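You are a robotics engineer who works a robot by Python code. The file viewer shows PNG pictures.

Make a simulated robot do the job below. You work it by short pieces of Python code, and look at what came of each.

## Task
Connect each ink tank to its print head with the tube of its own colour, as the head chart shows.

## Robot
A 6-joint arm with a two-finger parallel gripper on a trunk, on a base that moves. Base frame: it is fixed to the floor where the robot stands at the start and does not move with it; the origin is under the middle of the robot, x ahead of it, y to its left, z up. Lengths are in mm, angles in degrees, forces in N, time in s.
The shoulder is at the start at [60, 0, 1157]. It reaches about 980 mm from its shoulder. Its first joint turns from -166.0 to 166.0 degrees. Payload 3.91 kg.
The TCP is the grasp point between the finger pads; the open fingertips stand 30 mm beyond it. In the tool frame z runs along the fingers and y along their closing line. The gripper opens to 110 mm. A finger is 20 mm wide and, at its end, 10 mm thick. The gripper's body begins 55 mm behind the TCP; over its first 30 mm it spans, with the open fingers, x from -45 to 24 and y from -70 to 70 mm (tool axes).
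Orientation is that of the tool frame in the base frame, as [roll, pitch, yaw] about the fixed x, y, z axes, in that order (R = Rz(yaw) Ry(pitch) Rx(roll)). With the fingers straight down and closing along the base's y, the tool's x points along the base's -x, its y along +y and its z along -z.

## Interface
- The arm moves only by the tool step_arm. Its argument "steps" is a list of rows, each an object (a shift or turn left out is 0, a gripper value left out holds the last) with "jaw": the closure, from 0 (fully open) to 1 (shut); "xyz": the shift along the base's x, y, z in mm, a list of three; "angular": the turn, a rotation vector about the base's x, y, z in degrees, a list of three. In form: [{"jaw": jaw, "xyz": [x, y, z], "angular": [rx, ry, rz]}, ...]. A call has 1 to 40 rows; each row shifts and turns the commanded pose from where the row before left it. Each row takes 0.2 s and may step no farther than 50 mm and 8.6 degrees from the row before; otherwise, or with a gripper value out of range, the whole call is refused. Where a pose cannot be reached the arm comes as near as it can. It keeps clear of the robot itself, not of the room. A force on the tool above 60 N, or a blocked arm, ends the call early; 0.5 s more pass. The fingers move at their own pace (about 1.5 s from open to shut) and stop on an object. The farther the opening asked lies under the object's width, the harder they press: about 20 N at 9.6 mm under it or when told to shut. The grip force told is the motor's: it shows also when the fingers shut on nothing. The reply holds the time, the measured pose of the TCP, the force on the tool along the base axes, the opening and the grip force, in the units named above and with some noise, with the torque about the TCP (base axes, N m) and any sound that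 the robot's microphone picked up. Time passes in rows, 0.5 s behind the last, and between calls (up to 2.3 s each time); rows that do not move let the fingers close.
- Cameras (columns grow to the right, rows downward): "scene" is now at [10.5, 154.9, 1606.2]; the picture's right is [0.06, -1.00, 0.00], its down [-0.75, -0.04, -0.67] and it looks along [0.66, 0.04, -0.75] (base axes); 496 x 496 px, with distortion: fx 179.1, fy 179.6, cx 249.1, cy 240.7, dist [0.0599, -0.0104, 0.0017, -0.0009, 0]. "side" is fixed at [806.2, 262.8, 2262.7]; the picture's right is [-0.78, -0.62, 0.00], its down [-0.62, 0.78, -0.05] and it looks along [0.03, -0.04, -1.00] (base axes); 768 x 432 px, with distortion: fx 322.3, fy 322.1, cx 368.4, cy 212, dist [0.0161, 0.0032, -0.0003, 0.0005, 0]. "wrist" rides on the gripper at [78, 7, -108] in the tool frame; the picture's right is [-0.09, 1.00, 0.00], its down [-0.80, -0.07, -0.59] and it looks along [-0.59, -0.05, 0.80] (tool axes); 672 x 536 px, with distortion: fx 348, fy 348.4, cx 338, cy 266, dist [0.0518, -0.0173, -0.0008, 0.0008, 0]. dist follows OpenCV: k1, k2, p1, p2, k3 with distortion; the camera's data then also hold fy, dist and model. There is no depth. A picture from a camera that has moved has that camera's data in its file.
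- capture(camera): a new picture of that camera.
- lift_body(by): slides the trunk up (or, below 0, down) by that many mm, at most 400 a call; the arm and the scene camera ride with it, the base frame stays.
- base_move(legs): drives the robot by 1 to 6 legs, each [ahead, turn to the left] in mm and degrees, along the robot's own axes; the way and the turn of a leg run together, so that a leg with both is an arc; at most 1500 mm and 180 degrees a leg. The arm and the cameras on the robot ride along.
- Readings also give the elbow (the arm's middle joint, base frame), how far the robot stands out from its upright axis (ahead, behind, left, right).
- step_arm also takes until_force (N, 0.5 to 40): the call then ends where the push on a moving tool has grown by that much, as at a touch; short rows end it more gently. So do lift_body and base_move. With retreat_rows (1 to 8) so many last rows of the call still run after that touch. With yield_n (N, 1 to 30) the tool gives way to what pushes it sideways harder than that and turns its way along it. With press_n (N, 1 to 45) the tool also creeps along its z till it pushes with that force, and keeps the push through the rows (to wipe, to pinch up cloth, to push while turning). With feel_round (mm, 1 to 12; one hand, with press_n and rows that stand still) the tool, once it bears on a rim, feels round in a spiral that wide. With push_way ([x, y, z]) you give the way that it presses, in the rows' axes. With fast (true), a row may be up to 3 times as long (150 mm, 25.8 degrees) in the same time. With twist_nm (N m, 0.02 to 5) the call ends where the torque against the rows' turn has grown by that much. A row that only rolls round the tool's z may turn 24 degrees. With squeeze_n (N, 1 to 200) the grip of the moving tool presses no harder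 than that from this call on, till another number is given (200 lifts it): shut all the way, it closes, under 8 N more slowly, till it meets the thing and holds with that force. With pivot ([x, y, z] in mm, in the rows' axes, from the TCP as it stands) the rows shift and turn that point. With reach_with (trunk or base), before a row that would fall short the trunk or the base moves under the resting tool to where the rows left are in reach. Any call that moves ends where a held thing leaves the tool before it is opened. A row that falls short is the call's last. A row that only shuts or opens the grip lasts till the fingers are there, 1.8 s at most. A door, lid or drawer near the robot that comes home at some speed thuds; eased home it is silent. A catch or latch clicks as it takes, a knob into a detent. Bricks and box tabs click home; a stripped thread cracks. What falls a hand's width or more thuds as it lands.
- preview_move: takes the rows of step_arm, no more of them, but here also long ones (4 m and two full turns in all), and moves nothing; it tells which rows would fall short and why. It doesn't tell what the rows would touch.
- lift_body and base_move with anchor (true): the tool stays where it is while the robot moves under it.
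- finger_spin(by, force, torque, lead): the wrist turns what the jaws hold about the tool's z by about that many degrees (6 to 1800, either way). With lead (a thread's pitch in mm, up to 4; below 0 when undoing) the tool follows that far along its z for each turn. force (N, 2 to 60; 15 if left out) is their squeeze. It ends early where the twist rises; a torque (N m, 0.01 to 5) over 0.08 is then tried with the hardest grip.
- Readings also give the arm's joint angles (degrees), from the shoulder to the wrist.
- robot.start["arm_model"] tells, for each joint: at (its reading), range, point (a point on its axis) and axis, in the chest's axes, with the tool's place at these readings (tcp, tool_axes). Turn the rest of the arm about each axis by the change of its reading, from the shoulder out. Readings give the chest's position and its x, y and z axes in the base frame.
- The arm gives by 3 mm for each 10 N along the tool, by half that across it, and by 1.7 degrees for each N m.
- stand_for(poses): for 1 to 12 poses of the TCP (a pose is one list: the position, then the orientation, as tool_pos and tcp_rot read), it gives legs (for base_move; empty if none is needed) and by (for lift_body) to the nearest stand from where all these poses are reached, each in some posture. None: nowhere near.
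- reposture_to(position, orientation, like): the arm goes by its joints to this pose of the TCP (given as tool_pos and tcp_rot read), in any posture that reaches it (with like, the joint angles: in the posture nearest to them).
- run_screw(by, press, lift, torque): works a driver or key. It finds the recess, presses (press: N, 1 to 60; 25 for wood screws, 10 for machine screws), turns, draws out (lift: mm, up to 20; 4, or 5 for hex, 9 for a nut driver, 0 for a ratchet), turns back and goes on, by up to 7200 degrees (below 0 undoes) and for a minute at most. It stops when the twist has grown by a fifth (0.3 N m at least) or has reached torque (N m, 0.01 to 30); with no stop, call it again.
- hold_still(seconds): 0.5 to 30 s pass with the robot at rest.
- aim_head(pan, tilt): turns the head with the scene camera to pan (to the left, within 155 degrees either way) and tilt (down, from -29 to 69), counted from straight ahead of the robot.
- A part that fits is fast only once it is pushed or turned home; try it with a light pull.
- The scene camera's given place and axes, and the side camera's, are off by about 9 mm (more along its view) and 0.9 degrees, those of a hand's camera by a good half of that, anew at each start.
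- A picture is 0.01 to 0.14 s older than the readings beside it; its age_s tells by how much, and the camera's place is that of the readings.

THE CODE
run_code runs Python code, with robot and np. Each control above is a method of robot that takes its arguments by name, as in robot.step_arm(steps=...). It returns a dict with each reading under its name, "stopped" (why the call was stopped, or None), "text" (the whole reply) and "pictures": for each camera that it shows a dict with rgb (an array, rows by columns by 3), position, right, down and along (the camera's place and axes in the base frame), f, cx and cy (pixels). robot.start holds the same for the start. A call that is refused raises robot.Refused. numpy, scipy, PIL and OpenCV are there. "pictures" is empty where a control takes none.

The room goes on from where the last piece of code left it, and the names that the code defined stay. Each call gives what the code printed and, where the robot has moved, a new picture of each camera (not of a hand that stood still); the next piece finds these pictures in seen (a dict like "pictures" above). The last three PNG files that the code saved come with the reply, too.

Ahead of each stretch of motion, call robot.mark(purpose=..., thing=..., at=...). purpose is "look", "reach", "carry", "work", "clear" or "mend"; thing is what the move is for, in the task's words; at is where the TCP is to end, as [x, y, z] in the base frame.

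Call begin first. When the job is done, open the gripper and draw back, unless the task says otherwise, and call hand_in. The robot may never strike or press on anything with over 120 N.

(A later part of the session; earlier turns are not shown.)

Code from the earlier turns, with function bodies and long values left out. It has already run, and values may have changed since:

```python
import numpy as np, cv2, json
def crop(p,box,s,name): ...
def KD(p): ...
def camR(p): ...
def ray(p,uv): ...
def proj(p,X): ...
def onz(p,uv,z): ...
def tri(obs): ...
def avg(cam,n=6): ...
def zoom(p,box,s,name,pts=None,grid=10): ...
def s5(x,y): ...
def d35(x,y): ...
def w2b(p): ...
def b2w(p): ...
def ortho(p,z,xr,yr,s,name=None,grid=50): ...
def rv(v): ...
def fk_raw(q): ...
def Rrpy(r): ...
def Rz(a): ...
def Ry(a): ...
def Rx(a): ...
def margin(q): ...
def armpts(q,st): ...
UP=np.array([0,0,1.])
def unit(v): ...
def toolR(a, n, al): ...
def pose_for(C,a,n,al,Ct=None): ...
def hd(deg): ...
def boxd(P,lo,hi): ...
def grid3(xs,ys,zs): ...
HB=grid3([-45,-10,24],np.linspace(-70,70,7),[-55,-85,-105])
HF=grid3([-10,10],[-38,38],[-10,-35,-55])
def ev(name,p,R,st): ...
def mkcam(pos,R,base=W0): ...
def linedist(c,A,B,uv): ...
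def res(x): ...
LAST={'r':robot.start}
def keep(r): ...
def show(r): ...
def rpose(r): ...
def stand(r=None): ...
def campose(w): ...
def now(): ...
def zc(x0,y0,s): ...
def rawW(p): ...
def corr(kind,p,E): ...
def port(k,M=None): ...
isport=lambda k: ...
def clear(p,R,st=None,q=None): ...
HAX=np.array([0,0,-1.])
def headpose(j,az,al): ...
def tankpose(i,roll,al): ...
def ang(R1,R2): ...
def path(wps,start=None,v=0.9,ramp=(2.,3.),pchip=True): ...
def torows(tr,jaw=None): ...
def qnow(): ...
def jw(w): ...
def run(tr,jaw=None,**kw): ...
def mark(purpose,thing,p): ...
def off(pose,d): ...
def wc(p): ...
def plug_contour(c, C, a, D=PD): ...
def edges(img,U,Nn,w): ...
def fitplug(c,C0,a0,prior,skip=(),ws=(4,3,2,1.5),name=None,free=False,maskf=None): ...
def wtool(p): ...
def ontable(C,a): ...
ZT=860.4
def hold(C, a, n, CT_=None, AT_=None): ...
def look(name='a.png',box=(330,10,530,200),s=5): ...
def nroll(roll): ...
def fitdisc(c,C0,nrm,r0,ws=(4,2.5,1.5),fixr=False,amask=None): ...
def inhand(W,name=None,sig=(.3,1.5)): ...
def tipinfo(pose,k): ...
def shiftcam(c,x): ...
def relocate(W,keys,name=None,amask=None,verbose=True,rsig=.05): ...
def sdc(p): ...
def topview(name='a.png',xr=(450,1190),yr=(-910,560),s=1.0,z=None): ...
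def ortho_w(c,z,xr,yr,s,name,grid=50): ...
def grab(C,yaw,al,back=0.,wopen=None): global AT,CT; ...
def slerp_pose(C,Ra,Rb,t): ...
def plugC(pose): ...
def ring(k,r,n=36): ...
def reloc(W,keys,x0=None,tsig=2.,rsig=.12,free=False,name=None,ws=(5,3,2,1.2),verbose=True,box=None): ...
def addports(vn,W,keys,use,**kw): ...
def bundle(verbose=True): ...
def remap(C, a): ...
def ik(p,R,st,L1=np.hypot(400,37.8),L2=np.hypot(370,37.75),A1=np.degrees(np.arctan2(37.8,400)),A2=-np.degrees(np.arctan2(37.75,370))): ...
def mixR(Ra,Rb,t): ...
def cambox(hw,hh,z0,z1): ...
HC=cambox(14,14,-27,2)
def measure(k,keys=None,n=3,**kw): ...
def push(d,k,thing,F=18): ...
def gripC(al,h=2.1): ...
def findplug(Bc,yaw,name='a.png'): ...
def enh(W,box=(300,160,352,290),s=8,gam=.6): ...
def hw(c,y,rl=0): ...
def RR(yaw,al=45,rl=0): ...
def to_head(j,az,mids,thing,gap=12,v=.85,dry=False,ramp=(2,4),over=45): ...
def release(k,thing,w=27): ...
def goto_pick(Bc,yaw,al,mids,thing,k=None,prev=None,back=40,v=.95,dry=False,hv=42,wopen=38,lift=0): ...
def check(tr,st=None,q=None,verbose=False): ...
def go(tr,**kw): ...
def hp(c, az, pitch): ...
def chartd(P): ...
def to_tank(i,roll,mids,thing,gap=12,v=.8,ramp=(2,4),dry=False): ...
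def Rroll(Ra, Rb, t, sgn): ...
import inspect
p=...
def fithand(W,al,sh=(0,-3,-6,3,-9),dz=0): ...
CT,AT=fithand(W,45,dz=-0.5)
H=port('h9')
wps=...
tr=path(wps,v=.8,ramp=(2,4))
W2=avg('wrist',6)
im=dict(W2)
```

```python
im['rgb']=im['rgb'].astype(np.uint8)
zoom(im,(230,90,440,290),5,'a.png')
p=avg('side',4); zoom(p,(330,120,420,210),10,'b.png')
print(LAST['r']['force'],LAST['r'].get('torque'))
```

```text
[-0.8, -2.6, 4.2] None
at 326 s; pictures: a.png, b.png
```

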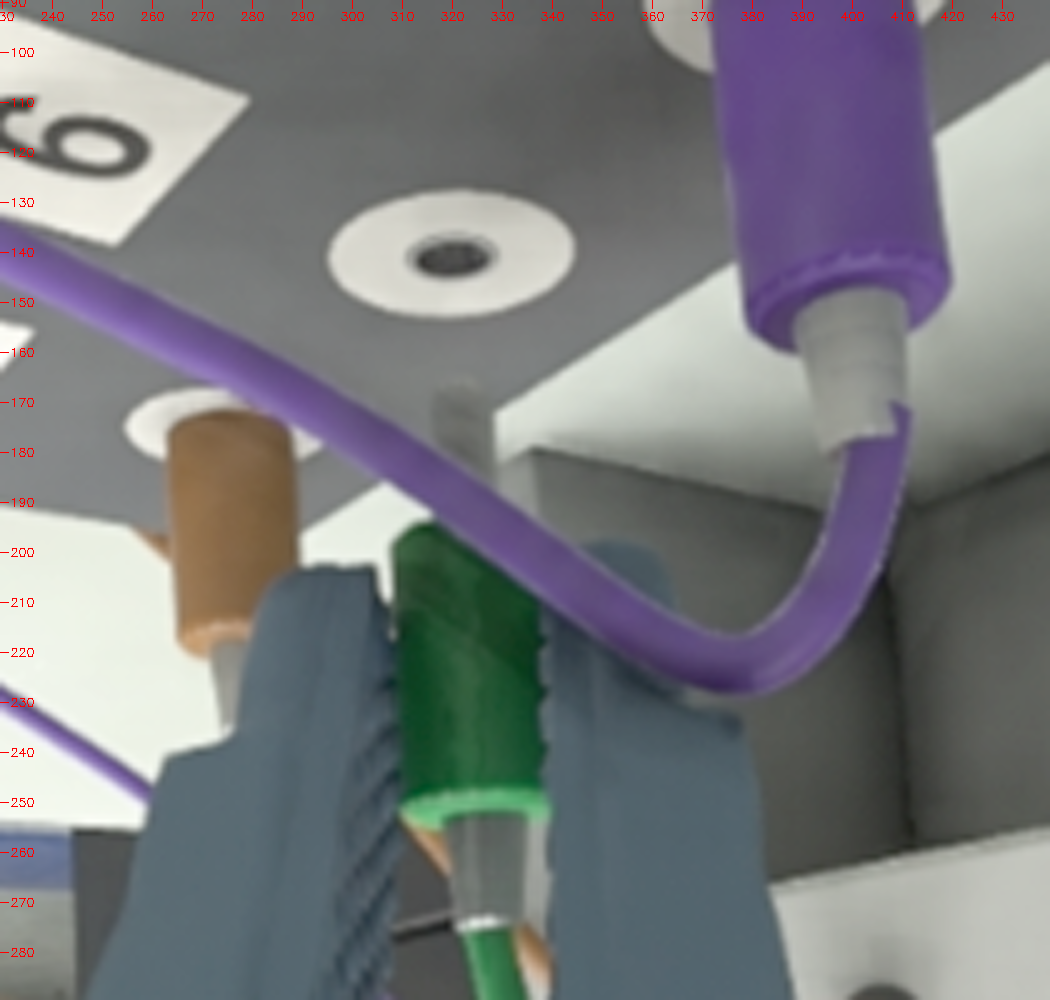

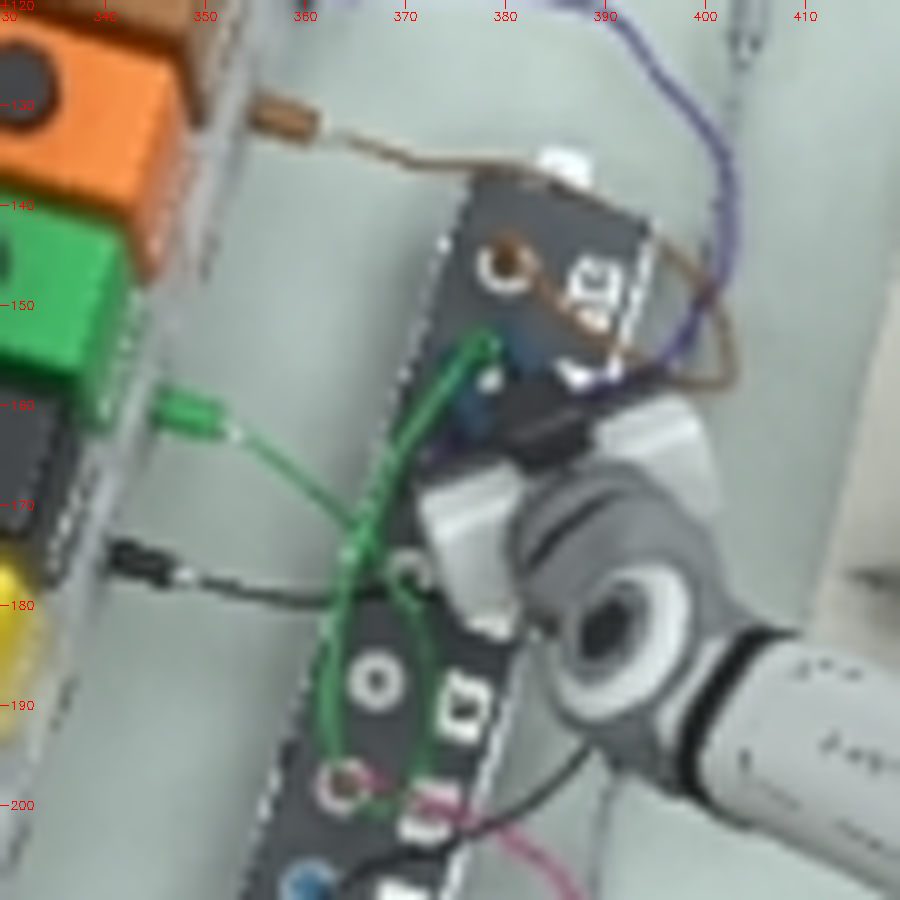

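```python
ct=wtool(W2)
def rayd(c,uv):
    P1=onz(c,uv,0.); P2=onz(c,uv,100.); o=np.array(c['position']); dd=unit(P2-P1)
    if dd@np.array(c['along'])<0: dd=-dd
    return o,dd
for uv in [(339,199),(358,199),(363,208),(365,229),(378,234),(384,266),(393,315)]:
    o,dd=rayd(ct,uv); t=(10-o[0])/dd[0]; print(uv,(o+t*dd).round(1))
cw=wc(W2)
for uv,wd in [((404,182),13),((398,205),12.8),((378,222),11.8),((350,210),11.5),((320,189),11.5),((280,165),11.5),((240,142),11.5),((150,98),12),((100,77),11)]:
    o,dd=rayd(cw,uv); t=4.4*348/wd/(dd@np.array(cw['along'])); print(uv,(o+t*dd).round(1))
r=robot.hold_still(seconds=0.5); print(r['text'][:400])
```

```text
(339, 199) [[  10.   -54.2 -172.6]]
(358, 199) [[  10.   -54.2 -172.6]]
(363, 208) [[  10.   -54.2 -172.6]]
(365, 229) [[  10.   -54.2 -172.6]]
(378, 234) [[  10.   -54.2 -172.6]]
(384, 266) [[  10.   -54.2 -172.6]]
(393, 315) [[  10.   -54.2 -172.6]]
(404, 182) [[ 908.5 -286.7  953.7]]
(398, 205) [[ 908.5 -290.2  960.6]]
(378, 222) [[ 910.2 -302.2  963.3]]
(350, 210) [[ 903.9 -310.3  957.2]]
(320, 189) [[ 894.5 -316.   948.6]]
(280, 165) [[ 882.1 -323.8  938.7]]
(240, 142) [[ 869.8 -331.5  929.3]]
(150, 98) [[ 841.8 -343.4  914.9]]
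(100, 77) [[ 828.3 -365.6  898.7]]
time: 326.8
tool_pos: [949.3, 23.9, 975.3]
tcp_rot: [179.9, 45.4, 151.3]
force: [-0.7, -2.1, 3.1]
mean force: [-0.11, -2.45, 3.2]
ft_torque: [0.06, -0.03, -0.04]
gripper_width: 13.3
gripper_force: 20.0
joint angles: [19.5, 50.3, 0.0, 90.8, -95.3, 21.6, 118.6]
elbow: [558.9, 86.4, 1382.1]
trunk travel left (down, up): [-582.0, 28.0]
robot x, y, heading: [172.1, 52.0, 21.7]
stands out: [743.0, 260.0
at 327 s; pictures: scene, wrist, side
```

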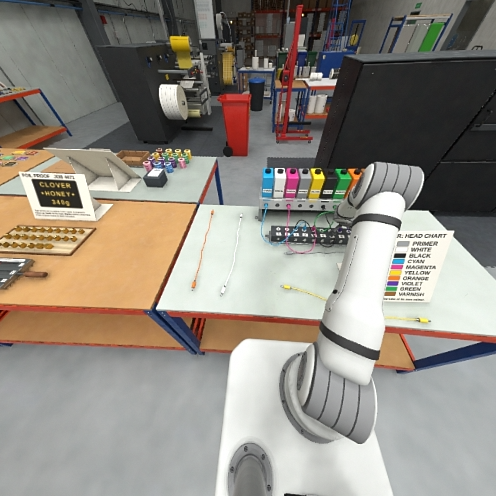

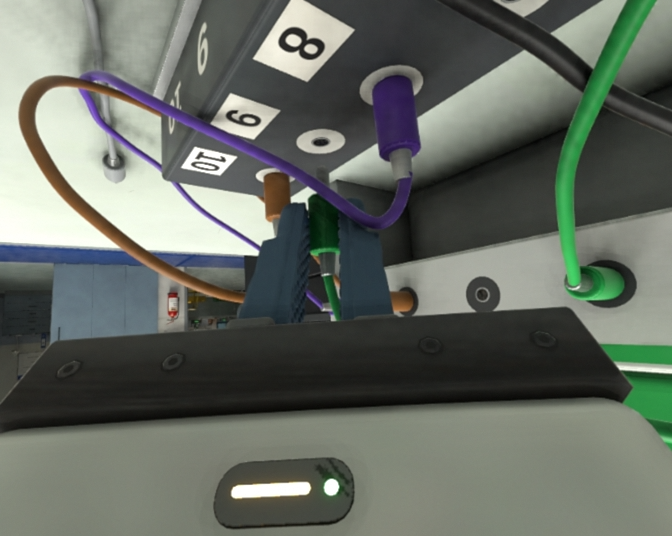

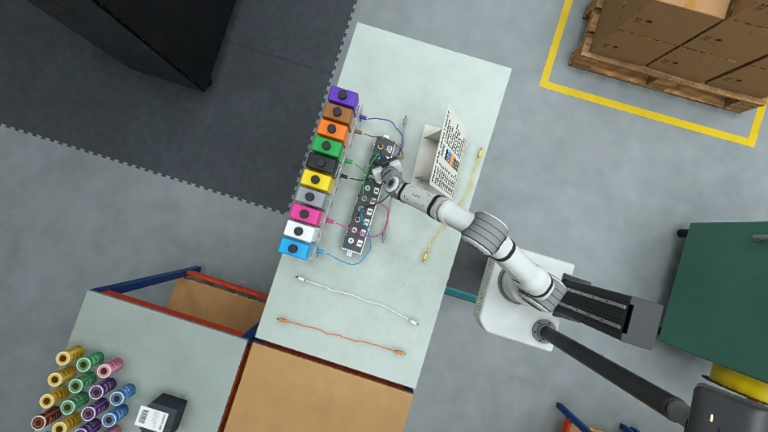

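```python
def rayd(c,uv): return np.array(c['position'],float),unit(ray(c,uv)[0])
for uv in [(339,199),(358,199),(363,208),(365,229),(378,234),(384,266),(393,315)]:
    o,dd=rayd(ct,uv); t=(10-o[0])/dd[0]; print(uv,(o+t*dd).round(1))
sc=avg('scene',6); zoom(sc,(285,190,365,260),12,'a.png')
for az in (130,134,137,140,145):
    p,R=hold(H+[0,0,12.3],HAX,hd(az))
    pts=[port('h8')+[0,0,z] for z in (12,24.6,35,50)]
    print(az,[((q-p)@R).round(0) for q in pts]); 
    for st in [stand(),(stand()[0],stand()[1]+40,0.6,1157)]:
        ev('  ',p,R,st)
```

```text
(339, 199) [10.   7.4 29.3]
(358, 199) [10.  15.4 27.8]
(363, 208) [10.  17.  19.5]
(365, 229) [10.  16.7  3.2]
(378, 234) [10.  21.  -0.9]
(384, 266) [ 10.   21.1 -19.8]
(393, 315) [ 10.   21.  -41.2]
130 [array([23., 29.,  7.]), array([14., 29., -2.]), array([ 6., 29., -9.]), array([ -4.,  29., -20.])]
   [([19, 53, 90, -100, 22, 124], 48), ([19, 53, 90, 80, -22, -56], 57)] (33, 'fing-bar')
   [([23, 55, 86, -99, 20, 120], 52), ([23, 55, 86, 81, -20, -60], 61)] (33, 'fing-bar')
134 [array([21., 32.,  8.]), array([12., 32., -1.]), array([ 5., 32., -8.]), array([ -6.,  32., -19.])]
   [([20, 53, 91, -108, 19, 128], 44), ([20, 53, 91, 72, -19, -52], 56)] (31, 'fore-chart')
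   [([24, 54, 88, -107, 17, 124], 48), ([24, 54, 88, 73, -17, -56], 59)] (33, 'fore-chart')
137 [array([20., 33.,  9.]), array([11., 33.,  1.]), array([ 4., 33., -7.]), array([ -7.,  33., -17.])]
   [([21, 52, 92, -115, 17, 132], 40), ([21, 52, 92, 65, -17, -48], 55)] (23, 'fore-chart')
   [([25, 54, 88, -115, 15, 129], 43), ([25, 54, 88, 65, -15, -51], 59)] (25, 'fore-chart')
140 [array([19., 35., 11.]), array([10., 35.,  2.]), array([ 2., 35., -5.]), array([ -8.,  35., -16.])]
   [([22, 52, 93, -123, 16, 137], 35), ([22, 52, 93, 57, -16, -43], 54)] (16, 'fore-chart')
   [([26, 54, 89, -123, 13, 135], 37), ([26, 54, 89, 57, -13, -45], 58)] (18, 'fore-chart')
145 [array([16., 38., 13.]), array([ 7., 38.,  4.]), array([ 0., 38., -3.]), array([-11.,  38., -14.])]
   [([23, 52, 94, -139, 13, 148], 24), ([23, 52, 94, 41, -13, -32], 53)] (4, 'fore-chart')
   [([27, 54, 90, -143, 10, 150], 21), ([27, 54, 90, 37, -10, -30], 57)] (5, 'fore-chart')
at 327 s; pictures: a.png
```

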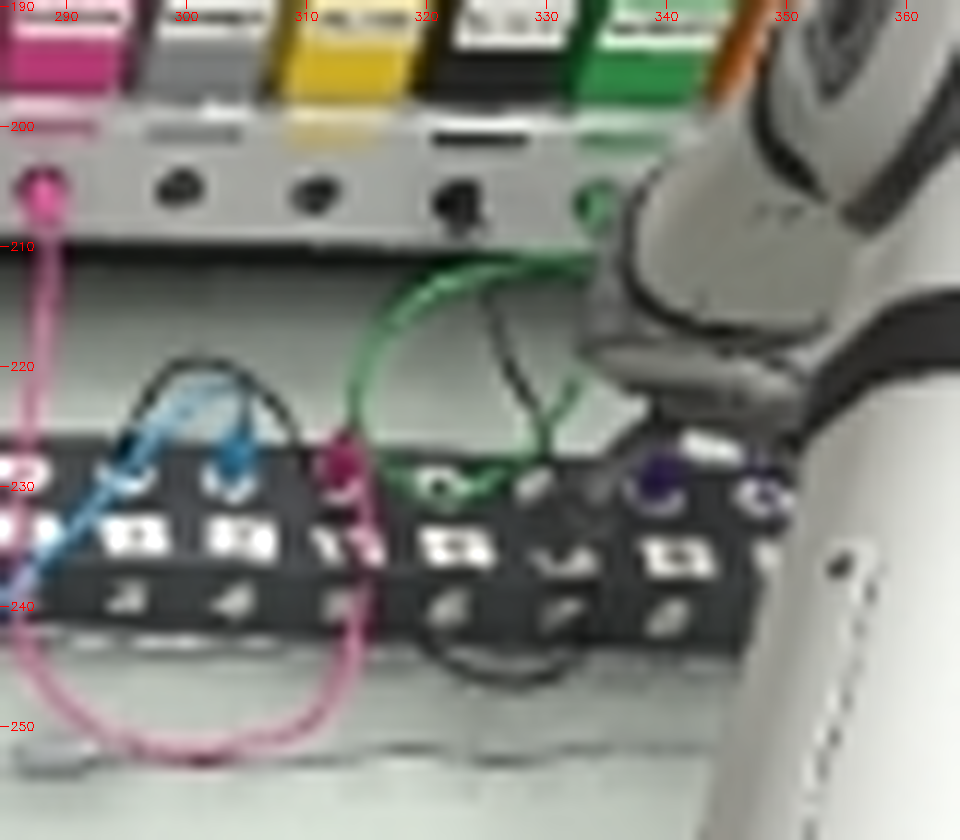

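```python
wps=[hp(H+[0,0,85],131,90),hp(H+hd(140)*12+[0,0,115],133,90),hp(H+hd(138)*52+[0,0,112],135,90)]
tr=path(wps,v=.6,ramp=(2,3)); check(tr,verbose=True)
tr2=path([hp(H+hd(138)*50+[0,0,60],135,90),hp(H+hd(136)*30+[0,0,41],135,90),hp(H+[0,0,39],135,90)],start=tr[-1],v=.5); check(tr2,verbose=True)
```

```text
0 [ 895. -318.  982.] [ 19.  50.  91. -93.  22. 116.] (51, 'fore-chart')
1 [ 896. -318. 1002.] [ 19.  48.  91. -89.  21. 111.] (54, 'wrist-chart')
2 [ 896. -318. 1028.] [ 20.  45.  91. -83.  21. 105.] (59, 'wrist-chart')
3 [ 886. -310. 1049.] [ 20.  41.  94. -82.  20. 102.] (60, 'wrist-chart')
4 [ 869. -296. 1049.] [ 19.  39.  99. -90.  19. 110.] (52, 'wrist-chart')
5 [ 860. -287. 1047.] [ 19.  38. 101. -94.  19. 114.] (49, 'wrist-chart')
6 [ 856. -284. 1046.] [ 19.  38. 102. -96.  19. 116.] (48, 'body-chart')
rows 7 clear (48, 'body-chart', 6) joint margin 45 max dq 8 min|q6| 19 q end [ 19.  38. 102. -96.  19. 116.]
0 [ 856. -284. 1040.] [ 19.  38. 102. -98.  19. 118.] (45, 'wrist-chart')
1 [ 857. -285. 1022.] [  19.   40.  103. -104.   19.  124.] (37, 'wrist-chart')
2 [ 858. -286.  997.] [  19.   43.  102. -110.   20.  131.] (30, 'wrist-chart')
3 [ 869. -294.  978.] [  19.   46.   99. -112.   20.  132.] (31, 'wrist-chart')
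4 [ 883. -308.  974.] [  20.   48.   95. -108.   19.  127.] (35, 'wrist-chart')
5 [ 892. -316.  973.] [  20.   49.   93. -105.   18.  124.] (37, 'fore-chart')
6 [ 895. -319.  973.] [  21.   50.   92. -103.   18.  122.] (37, 'fore-chart')
rows 7 clear (30, 'wrist-chart', 2) joint margin 40 max dq 12 min|q6| 18 q end [  21.   50.   92. -103.   18.  122.]
at 327 s; pictures: none, as the robot has not moved
```

```python
mark('mend','green tube',tr[-1][0]); go(tr)
W=avg('wrist',4); Wv=W
p=avg('side',4); zoom(p,(330,110,430,210),9,'b.png')
```

```text
rows 7 clear (48, 'body-chart', 6) joint margin 45 max dq 8 min|q6| 19 q end [ 19.  38. 102. -96.  19. 116.]
t 328.4 tcpW [ 856.18 -286.75 1044.6 ] F [-1.06 -0.24 -0.5 ] T [-0.01  0.   -0.02] w 13.3 gf 20.4 q [19, 38, 102, -97, 19, 117] stop: None
    joints allow a turn about the tool's z of: [50.0, -290.0]
   miss [ 0.66 -1.07 -1.69] 0.09 deg
at 328 s; pictures: scene, wrist, side, b.png
```

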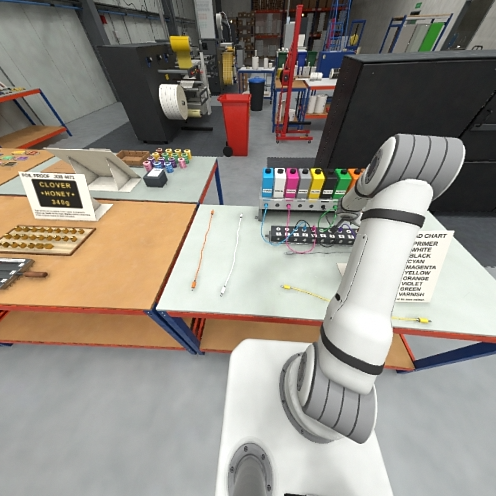

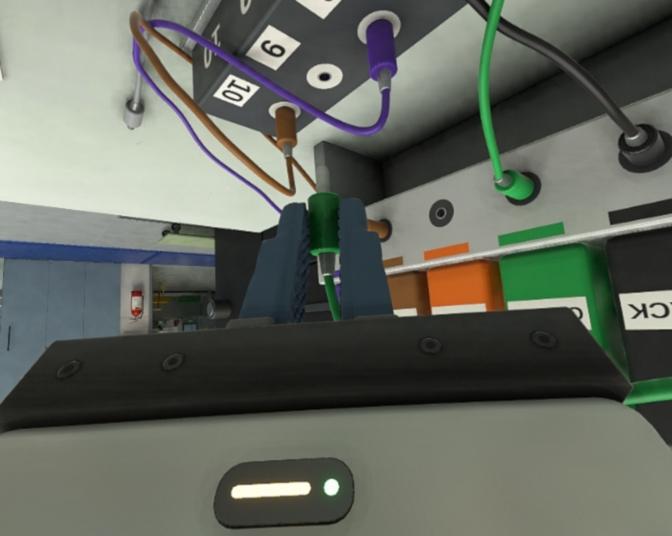

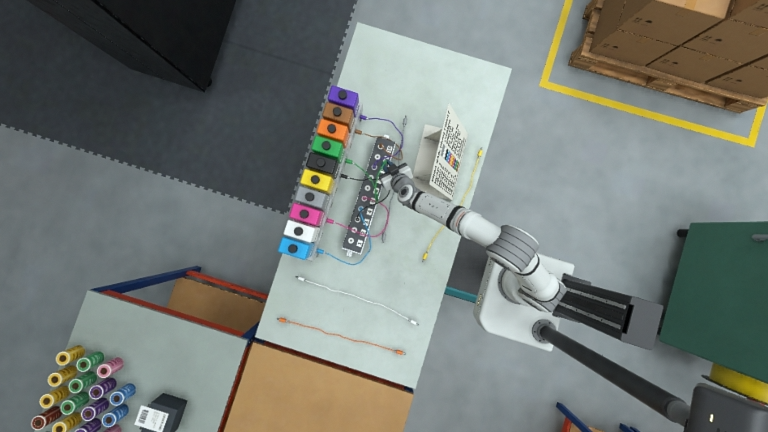

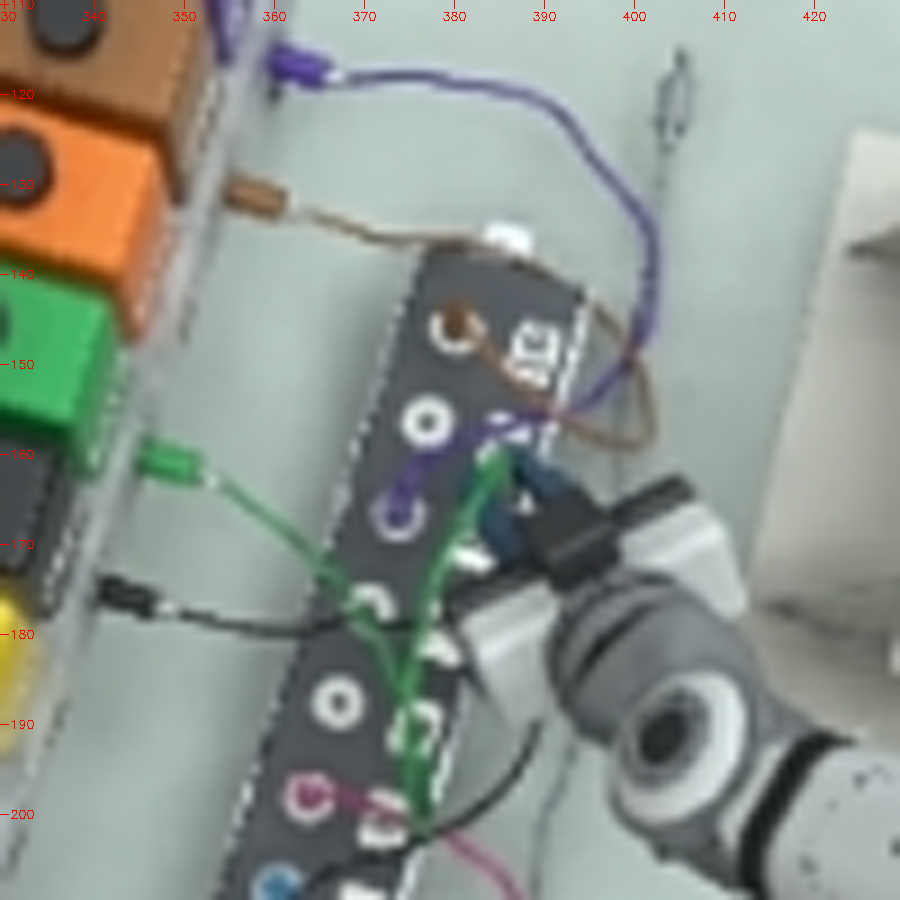

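```python
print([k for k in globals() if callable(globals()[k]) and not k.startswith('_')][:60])
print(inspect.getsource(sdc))
def polyd(uv,poly):
    poly=np.array(poly,float); a=poly[:-1]; b=poly[1:]; d=b-a
    t=np.clip(((uv[:,None]-a)*d).sum(2)/(d*d).sum(1),0,1); return np.linalg.norm(uv[:,None]-(a+t[...,None]*d),axis=2).min(1)
def curve3(c1,pts,c2,poly,rng=(80,320)):
    out=[]
    for uv in pts:
        o,dd=rayd(c1,uv); P=o+np.arange(*rng,1.)[:,None]*dd; e=polyd(proj(c2,P),poly); i=e.argmin(); out.append(P[i]); print(uv,P[i].round(0),'%.1f'%e[i])
    return np.array(out)
V=curve3(wc(Wv),[(386,92),(384,112),(378,126),(365,131),(340,124),(310,110),(280,91),(250,70),(220,50),(190,34),(160,24)],sdc(p),[(374,165),(376,162),(380,159.5),(385,157),(391,155.3),(396,153),(400,149),(402,143)])
print(plugC(now()), proj(sdc(p),np.array([port('h8'),port('h9'),port('h10')])))
```

```text
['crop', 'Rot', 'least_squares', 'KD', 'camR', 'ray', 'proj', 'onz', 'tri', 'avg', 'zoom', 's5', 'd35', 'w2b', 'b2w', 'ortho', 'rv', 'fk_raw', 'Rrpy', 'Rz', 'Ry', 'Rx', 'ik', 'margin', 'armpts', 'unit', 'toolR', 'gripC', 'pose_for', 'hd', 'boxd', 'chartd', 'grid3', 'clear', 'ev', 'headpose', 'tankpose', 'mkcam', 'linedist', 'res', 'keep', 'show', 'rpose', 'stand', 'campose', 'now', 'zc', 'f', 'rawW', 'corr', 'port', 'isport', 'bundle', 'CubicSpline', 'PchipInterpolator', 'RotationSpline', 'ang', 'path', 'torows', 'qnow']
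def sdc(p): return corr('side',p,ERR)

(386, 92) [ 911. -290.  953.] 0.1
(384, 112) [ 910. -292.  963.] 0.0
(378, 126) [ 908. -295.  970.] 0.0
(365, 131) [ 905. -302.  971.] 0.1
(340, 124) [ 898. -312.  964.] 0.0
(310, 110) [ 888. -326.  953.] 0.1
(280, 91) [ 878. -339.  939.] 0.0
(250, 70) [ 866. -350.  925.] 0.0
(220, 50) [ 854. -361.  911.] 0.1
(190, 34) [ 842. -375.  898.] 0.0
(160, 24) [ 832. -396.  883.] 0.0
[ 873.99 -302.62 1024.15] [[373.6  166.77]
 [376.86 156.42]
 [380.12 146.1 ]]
at 328 s; pictures: none, as the robot has not moved
```

```python
d,W,cc=measure('h9',['h9'])
tipn=plugC(now())+now()[1]@AT*27; er=(tipn-H)-d; print('reading - seen',er)
Hc=H+np.clip(er,-3,3)
wps=[hp(Hc+hd(137)*49+[0,0,58],135,90),hp(Hc+hd(136)*37+[0,0,35],135,90),hp(Hc+hd(135)*18+[0,0,33.5],135,90),hp(Hc+[0,0,33.5],135,90)]
tr=path(wps,v=.4,ramp=(1.5,4)); 
print(np.array([plugC(t)-Hc for t in tr]).round(0))
mark('carry','green tube',hold(H+[0,0,12.3],HAX,hd(135))[0]); go(tr)
d,W,cc=measure('h9',['h9'])
im=dict(W); im['rgb']=np.clip(255*(np.asarray(W['rgb'],float)/255)**0.6,0,255).astype(np.uint8); zoom(im,(230,90,440,290),4,'a.png')
```

```text
h9:36/36 
   shift [ 0.41  1.47 -1.49  0.05  0.01  0.02  0.    0.  ] sd [0.69 0.72 0.8 ]
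   tip-port [-37.47  35.45  81.66] tilt 0.4 | in hand moved [-0.09 -0.27 -0.16] [ 0.02  0.01 -0.02] 0.15
reading - seen [-0.43 -1.56  1.63]
[[-38.  35. 109.]
 [-38.  35. 103.]
 [-37.  35.  85.]
 [-36.  34.  66.]
 [-34.  32.  49.]
 [-26.  25.  35.]
 [-14.  14.  34.]
 [ -6.   6.  34.]
 [ -2.   2.  34.]
 [ -0.   0.  34.]]
rows 9 clear (28, 'wrist-chart', 3) joint margin 38 max dq 6 min|q6| 18 q end [  21.   50.   92. -105.   18.  123.]
t 330.5 tcpW [ 894.41 -320.15  967.6 ] F [-2.21  2.89 -1.5 ] T [0.03 0.07 0.14] w 13.3 gf 20.2 q [21, 50, 92, -105, 18, 124] stop: None
    joints allow a turn about the tool's z of: [50.0, -290.0]
   miss [ 0.09  2.06 -0.65] 0.36 deg
h9:34/36 
   shift [ 0.27  1.63 -1.65  0.01 -0.01  0.01 -0.   -0.  ] sd [0.5  0.54 0.48]
   tip-port [0.05 2.58 5.71] tilt 0.6 | in hand moved [-0.1   0.61 -0.13] [ 0.02 -0.03 -0.02] 0.14
at 331 s; pictures: scene, wrist, side, a.png
```

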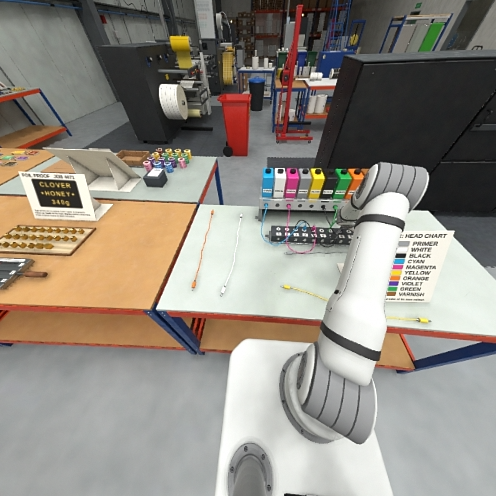

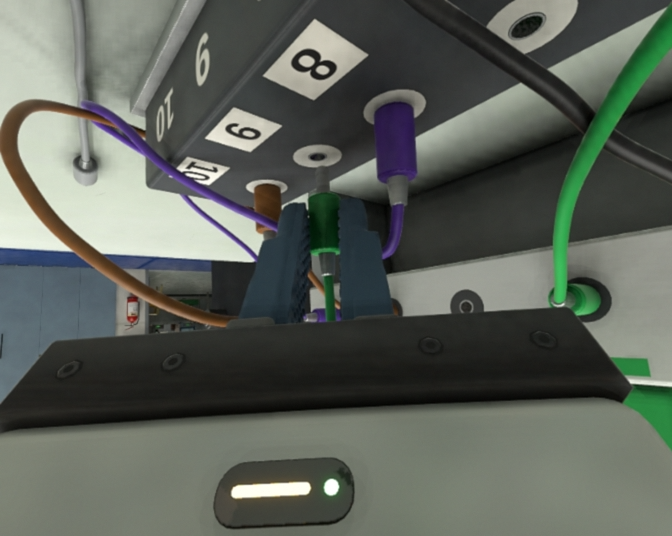

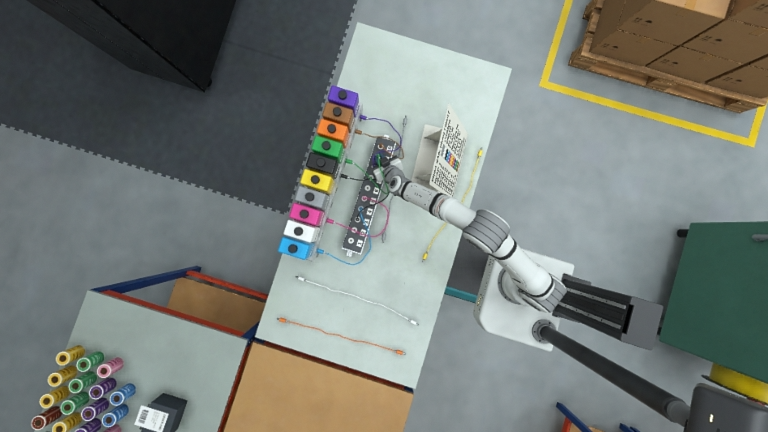

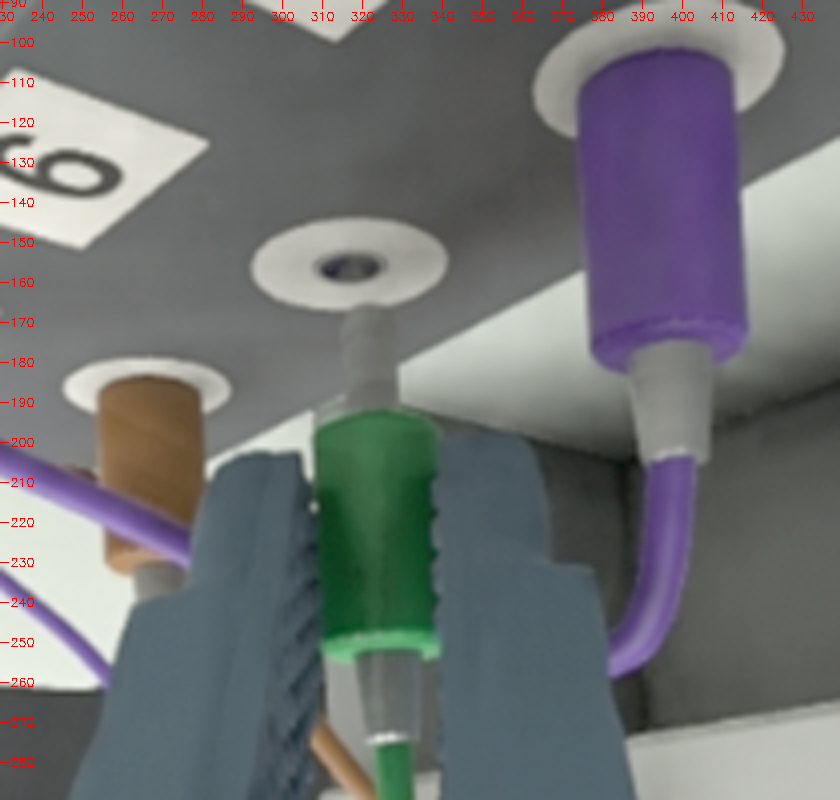

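```python
r=push(d,'h9','green tube',F=20); d2,W,cc=measure('h9',['h7','h9'])
im=dict(W); im['rgb']=np.clip(255*(np.asarray(W['rgb'],float)/255)**0.6,0,255).astype(np.uint8); zoom(im,(230,90,440,290),4,'a.png')
```

```text
t 334.9 tcpW [ 897.23 -322.85  945.8 ] F [ 2.64  0.16 -5.3 ] T [ 0.   -0.04  0.04] w 13.3 gf 20.2 q [21, 53, 91, -111, 18, 130] stop: None
    mean force: [2.2, 0.68, -3.66]
    joints allow a turn about the tool's z of: [40.0, -300.0]
    a touch in row 15; it went on from row 16
    heard: snap
h7:30/34 h9:21/25 
   shift [-1.77  2.34 -1.11 -0.06  0.1  -0.06  0.01  0.  ] sd [0.21 0.17 0.21]
   tip-port [  1.    -1.25 -16.23] tilt 0.7 | in hand moved [  1.1  -29.34   1.04] [ 0.02 -0.03 -0.02] 0.63
at 335 s; pictures: scene, wrist, side, a.png
```

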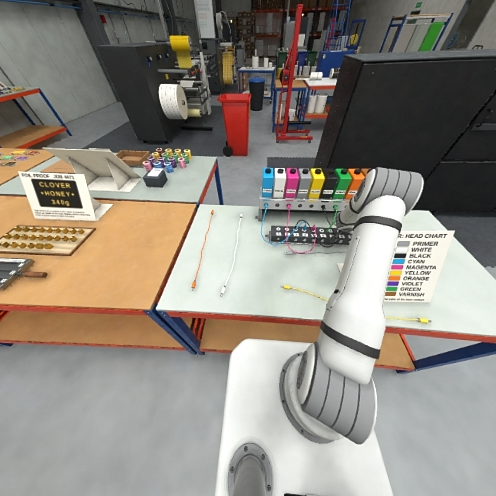

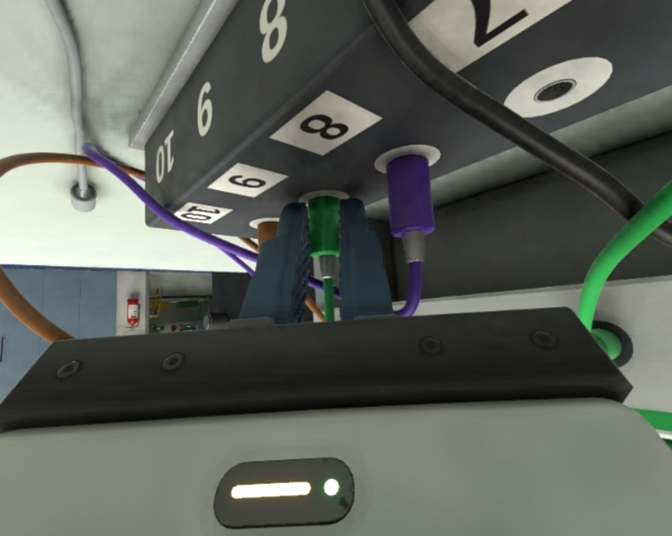

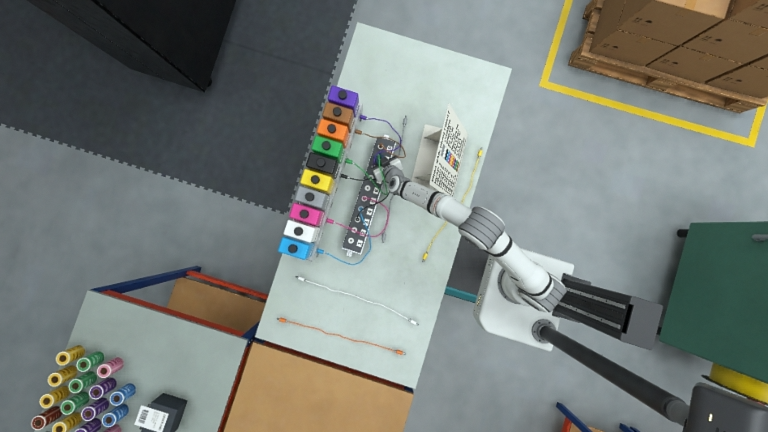

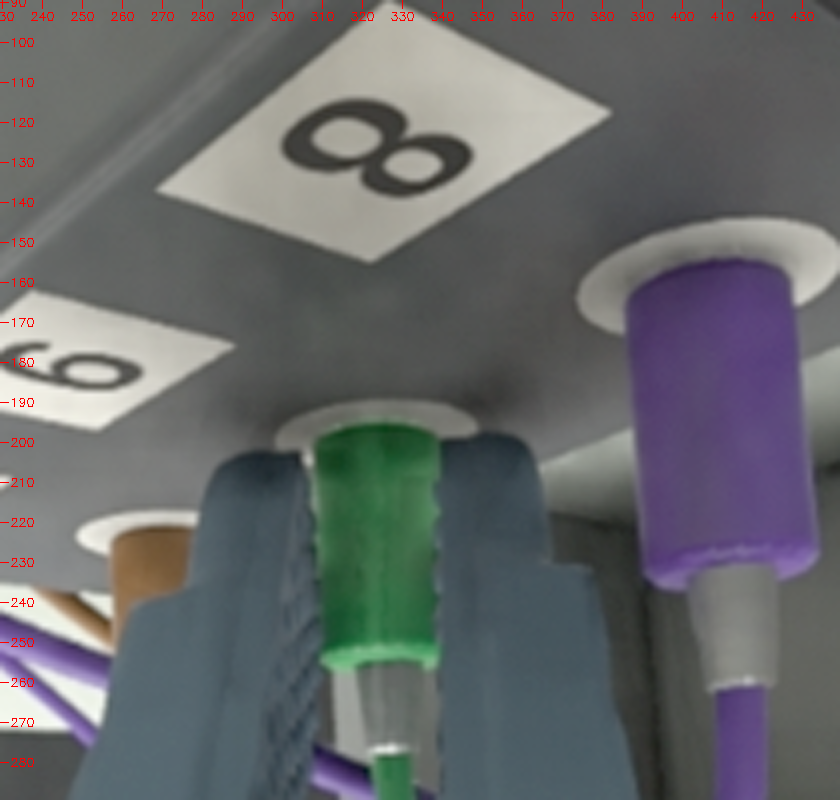

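```python
p=topview('a.png',xr=(500,1180),yr=(-100,520),s=1.5)
for nm,Bc,yw in [('white far',[1070,253],-5),('orange far',[1091,441],5),('orange near',[576,419],180),('white near',[557,285],168)]:
    ev(nm,*pose_for(np.r_[Bc,ZT+7],hd(yw),UP,45),stand())
for rl in (-30,-20,-10,0,10,20,30): ev('t2 %d'%rl,*tankpose(2,rl,45),stand())
```

```text
white far [([-22, 76, 49, -56, 24, -106], 42), ([-22, 76, 49, 124, -24, 74], 40)] (37, 'body-table')
orange far out of reach
orange near [([-40, 67, 70, 28, 81, 27], 34), ([-40, 67, 70, -152, -81, -153], 12)] (37, 'body-table')
white near [([-29, 55, 99, 31, 66, 18], 48), ([-29, 55, 99, -149, -66, -162], 10)] (37, 'body-table')
t2 -30 [([3, 50, 88, 105, 24, 94], 59), ([3, 50, 88, -75, -24, -86], 59)] (33, 'fing-rack')
t2 -20 [([1, 49, 88, 105, 15, 89], 59), ([1, 49, 88, -75, -15, -91], 59)] (33, 'fing-rack')
t2 -10 [([-2, 48, 88, 110, 6, 79], 54), ([-2, 48, 88, -70, -6, -101], 59)] (33, 'fing-rack')
t2 0 [([-5, 48, 88, -100, 4, -77], 59), ([-5, 48, 88, 80, -4, 103], 59)] (33, 'fing-rack')
t2 10 [([-8, 49, 87, -90, 13, -91], 60), ([-8, 49, 87, 90, -13, 89], 60)] (33, 'fing-rack')
t2 20 [([-10, 50, 86, -90, 22, -96], 61), ([-10, 50, 86, 90, -22, 84], 61)] (33, 'fing-rack')
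t2 30 [([-13, 52, 84, -91, 30, -101], 63), ([-13, 52, 84, 89, -30, 79], 63)] (33, 'fing-rack')
at 335 s; pictures: a.png
```

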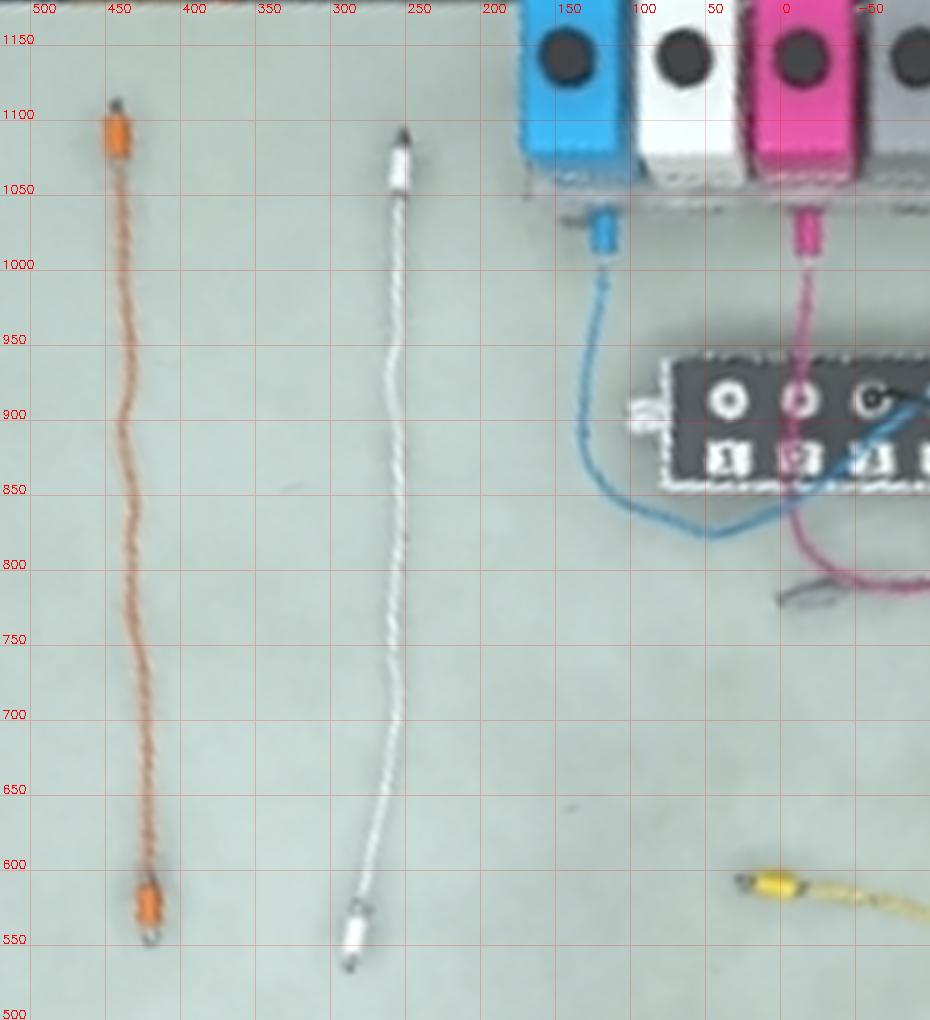

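```python
p=avg('side',6); zoom(p,(335,130,425,220),10,'a.png')
sc=avg('scene',6); zoom(sc,(285,190,365,260),12,'b.png')
```

```text
at 335 s; pictures: a.png, b.png
```

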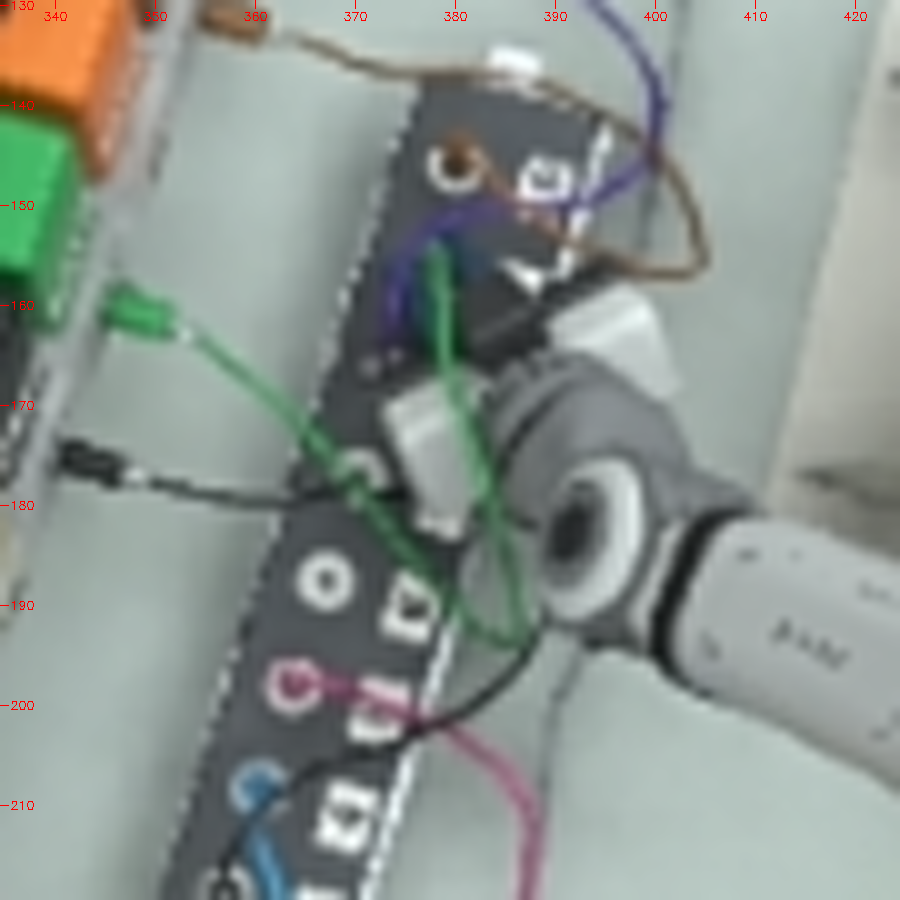

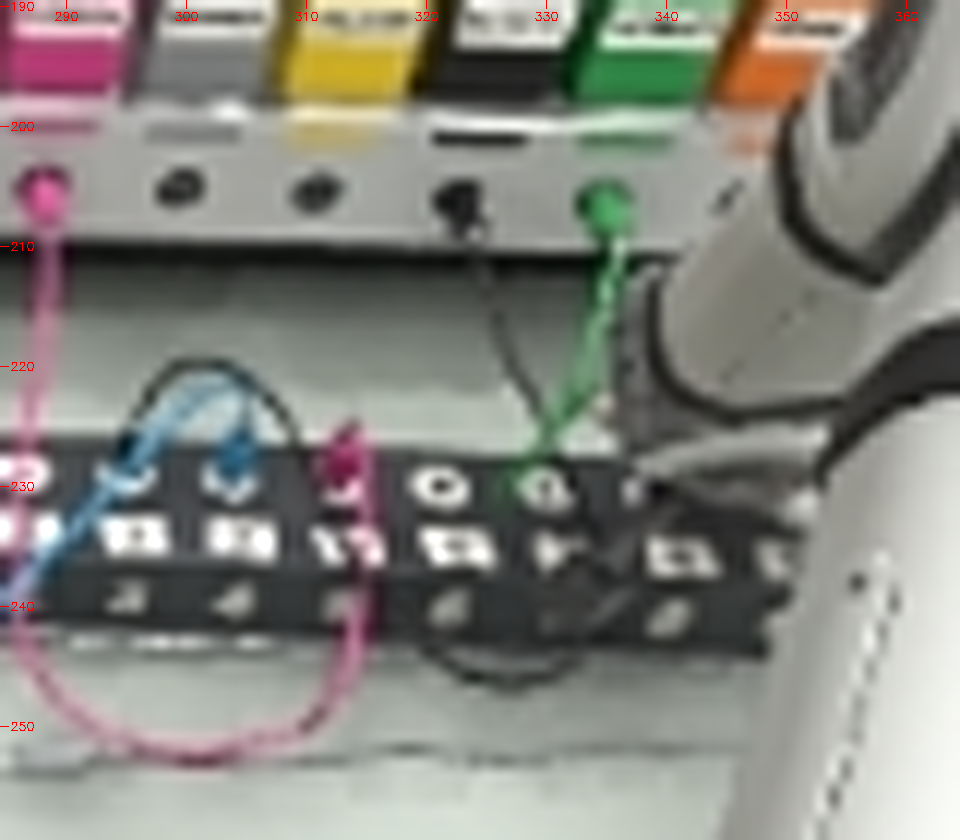

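```python
Bc=np.array([1069,253,ZT+7]); s=now(); g=pose_for(Bc,hd(-5),UP,45)
R1=s[1]@Rz(-8); R2=s[1]@Rz(-50)
hov=off(g,-hd(-5)*5+[0,0,42])
wps=[(s[0]-s[1][:,2]*42+[-3,-3,0],R1),(np.array([848,-285,1050.]),Rroll(s[1],g[1],.04,-1)@Rz(-35)),(np.array([845,-225,1125.]),Rroll(s[1],g[1],.2,-1)@Rz(-35)),(np.array([900,0,1130.]),Rroll(s[1],g[1],.6,-1)@Rz(-10)),(np.array([1010,215,1020.]),Rroll(s[1],g[1],.93,-1)),hov]
tr=path(wps,start=s,v=.85); check(tr,verbose=True)
nl=unit(np.array([156,72,0.])); A0=np.array([912,-336,0.])
for t in tr[:14]:
    P=np.r_[t[0]+HB@t[1].T,t[0]+HC@t[1].T,t[0]+HF@t[1].T]; m=P[:,2]<1065
    print(t[0].round(), 'max lateral into loop %.0f'%(((P[m]-A0)@nl).max() if m.any() else -999), 'zmin %.0f'%P[:,2].min())
```

```text
0 [ 892. -319.  954.] [  21.   51.   93. -111.   18.  128.] (29, 'fore-chart')
1 [ 875. -306.  974.] [  20.   47.   98. -112.   19.  124.] (28, 'wrist-chart')
2 [ 866. -300.  993.] [  20.   44.  100. -110.   19.  115.] (24, 'wrist-chart')
3 [ 859. -296. 1008.] [  20.   42.  102. -108.   18.  106.] (24, 'wrist-chart')
4 [ 853. -293. 1022.] [  20.   40.  103. -106.   18.   97.] (27, 'wrist-chart')
5 [ 850. -290. 1036.] [  20.   38.  104. -103.   18.   86.] (33, 'wrist-chart')
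6 [ 848. -285. 1050.] [ 19.  36. 105. -99.  17.  75.] (24, 'cam-chart')
7 [ 847. -277. 1069.] [ 19.  34. 105. -93.  17.  62.] (9, 'cam-chart')
8 [ 846. -265. 1089.] [ 18.  31. 106. -86.  16.  48.] (4, 'cam-chart')
9 [ 845. -251. 1109.] [ 17.  29. 106. -78.  16.  34.] (28, 'cam-chart')
10 [ 845. -236. 1122.] [ 16.  27. 107. -73.  16.  23.] (40, 'cam-chart')
11 [ 845. -218. 1125.] [ 14.  26. 107. -72.  16.  15.] (49, 'cam-chart')
12 [ 847. -197. 1127.] [ 12.  25. 108. -72.  16.   9.] (62, 'cam-chart')
13 [ 852. -172. 1128.] [ 10.  25. 108. -72.  17.   3.] (79, 'cam-chart')
14 [ 858. -143. 1128.] [  7.  25. 108. -71.  17.  -3.] (98, 'cam-chart')
15 [ 866. -113. 1129.] [  4.  25. 108. -69.  18.  -9.] (121, 'cam-chart')
16 [ 874.  -82. 1129.] [  1.  26. 106. -68.  19. -15.] (136, 'fing-rack')
17 [ 883.  -52. 1130.] [ -2.  27. 105. -66.  20. -22.] (127, 'fing-rack')
18 [ 893.  -23. 1130.] [ -4.  28. 103. -65.  20. -29.] (118, 'fing-rack')
19 [ 901.    4. 1130.] [ -7.  29. 101. -63.  21. -36.] (110, 'fing-rack')
20 [ 911.   31. 1127.] [ -9.  30.  99. -62.  22. -43.] (100, 'fing-rack')
21 [ 922.   58. 1121.] [-11.  33.  97. -61.  22. -49.] (89, 'fing-rack')
22 [ 935.   85. 1111.] [-13.  35.  93. -61.  23. -55.] (77, 'fing-rack')
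23 [ 948.  112. 1098.] [-15.  38.  90. -61.  23. -62.] (65, 'fing-rack')
24 [ 963.  139. 1083.] [-17.  42.  86. -60.  23. -68.] (59, 'fing-rack')
25 [ 978.  165. 1065.] [-19.  46.  81. -60.  24. -75.] (70, 'fing-rack')
26 [ 993.  190. 1044.] [-20.  51.  76. -59.  24. -82.] (51, 'fing-rack')
27 [1009.  214. 1021.] [-21.  55.  70. -57.  24. -90.] (40, 'fing-rack')
28 [1025.  234.  989.] [-22.  61.  64. -56.  24. -97.] (42, 'body-rack')
29 [1036.  246.  958.] [ -22.   66.   59.  -56.   24. -102.] (38, 'body-rack')
30 [1042.  253.  939.] [ -23.   69.   55.  -55.   24. -106.] (41, 'body-rack')
31 [1044.  255.  933.] [ -23.   71.   54.  -55.   24. -107.] (43, 'body-rack')
rows 32 clear (4, 'cam-chart', 8) joint margin 39 max dq 14 min|q6| 16 q end [ -23.   71.   54.  -55.   24. -107.]
[ 898. -323.  946.] max lateral into loop 55 zmin 946
[ 892. -319.  954.] max lateral into loop 52 zmin 953
[ 875. -306.  974.] max lateral into loop 44 zmin 970
[ 866. -300.  993.] max lateral into loop 40 zmin 986
[ 859. -296. 1008.] max lateral into loop 35 zmin 999
[ 853. -293. 1022.] max lateral into loop 7 zmin 1010
[ 850. -290. 1036.] max lateral into loop -1 zmin 1021
[ 848. -285. 1050.] max lateral into loop -7 zmin 1034
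[ 847. -277. 1069.] max lateral into loop -13 zmin 1051
[ 846. -265. 1089.] max lateral into loop -999 zmin 1071
[ 845. -251. 1109.] max lateral into loop -999 zmin 1089
[ 845. -236. 1122.] max lateral into loop -999 zmin 1102
[ 845. -218. 1125.] max lateral into loop -999 zmin 1105
[ 847. -197. 1127.] max lateral into loop -999 zmin 1107
at 335 s; pictures: none, as the robot has not moved
```

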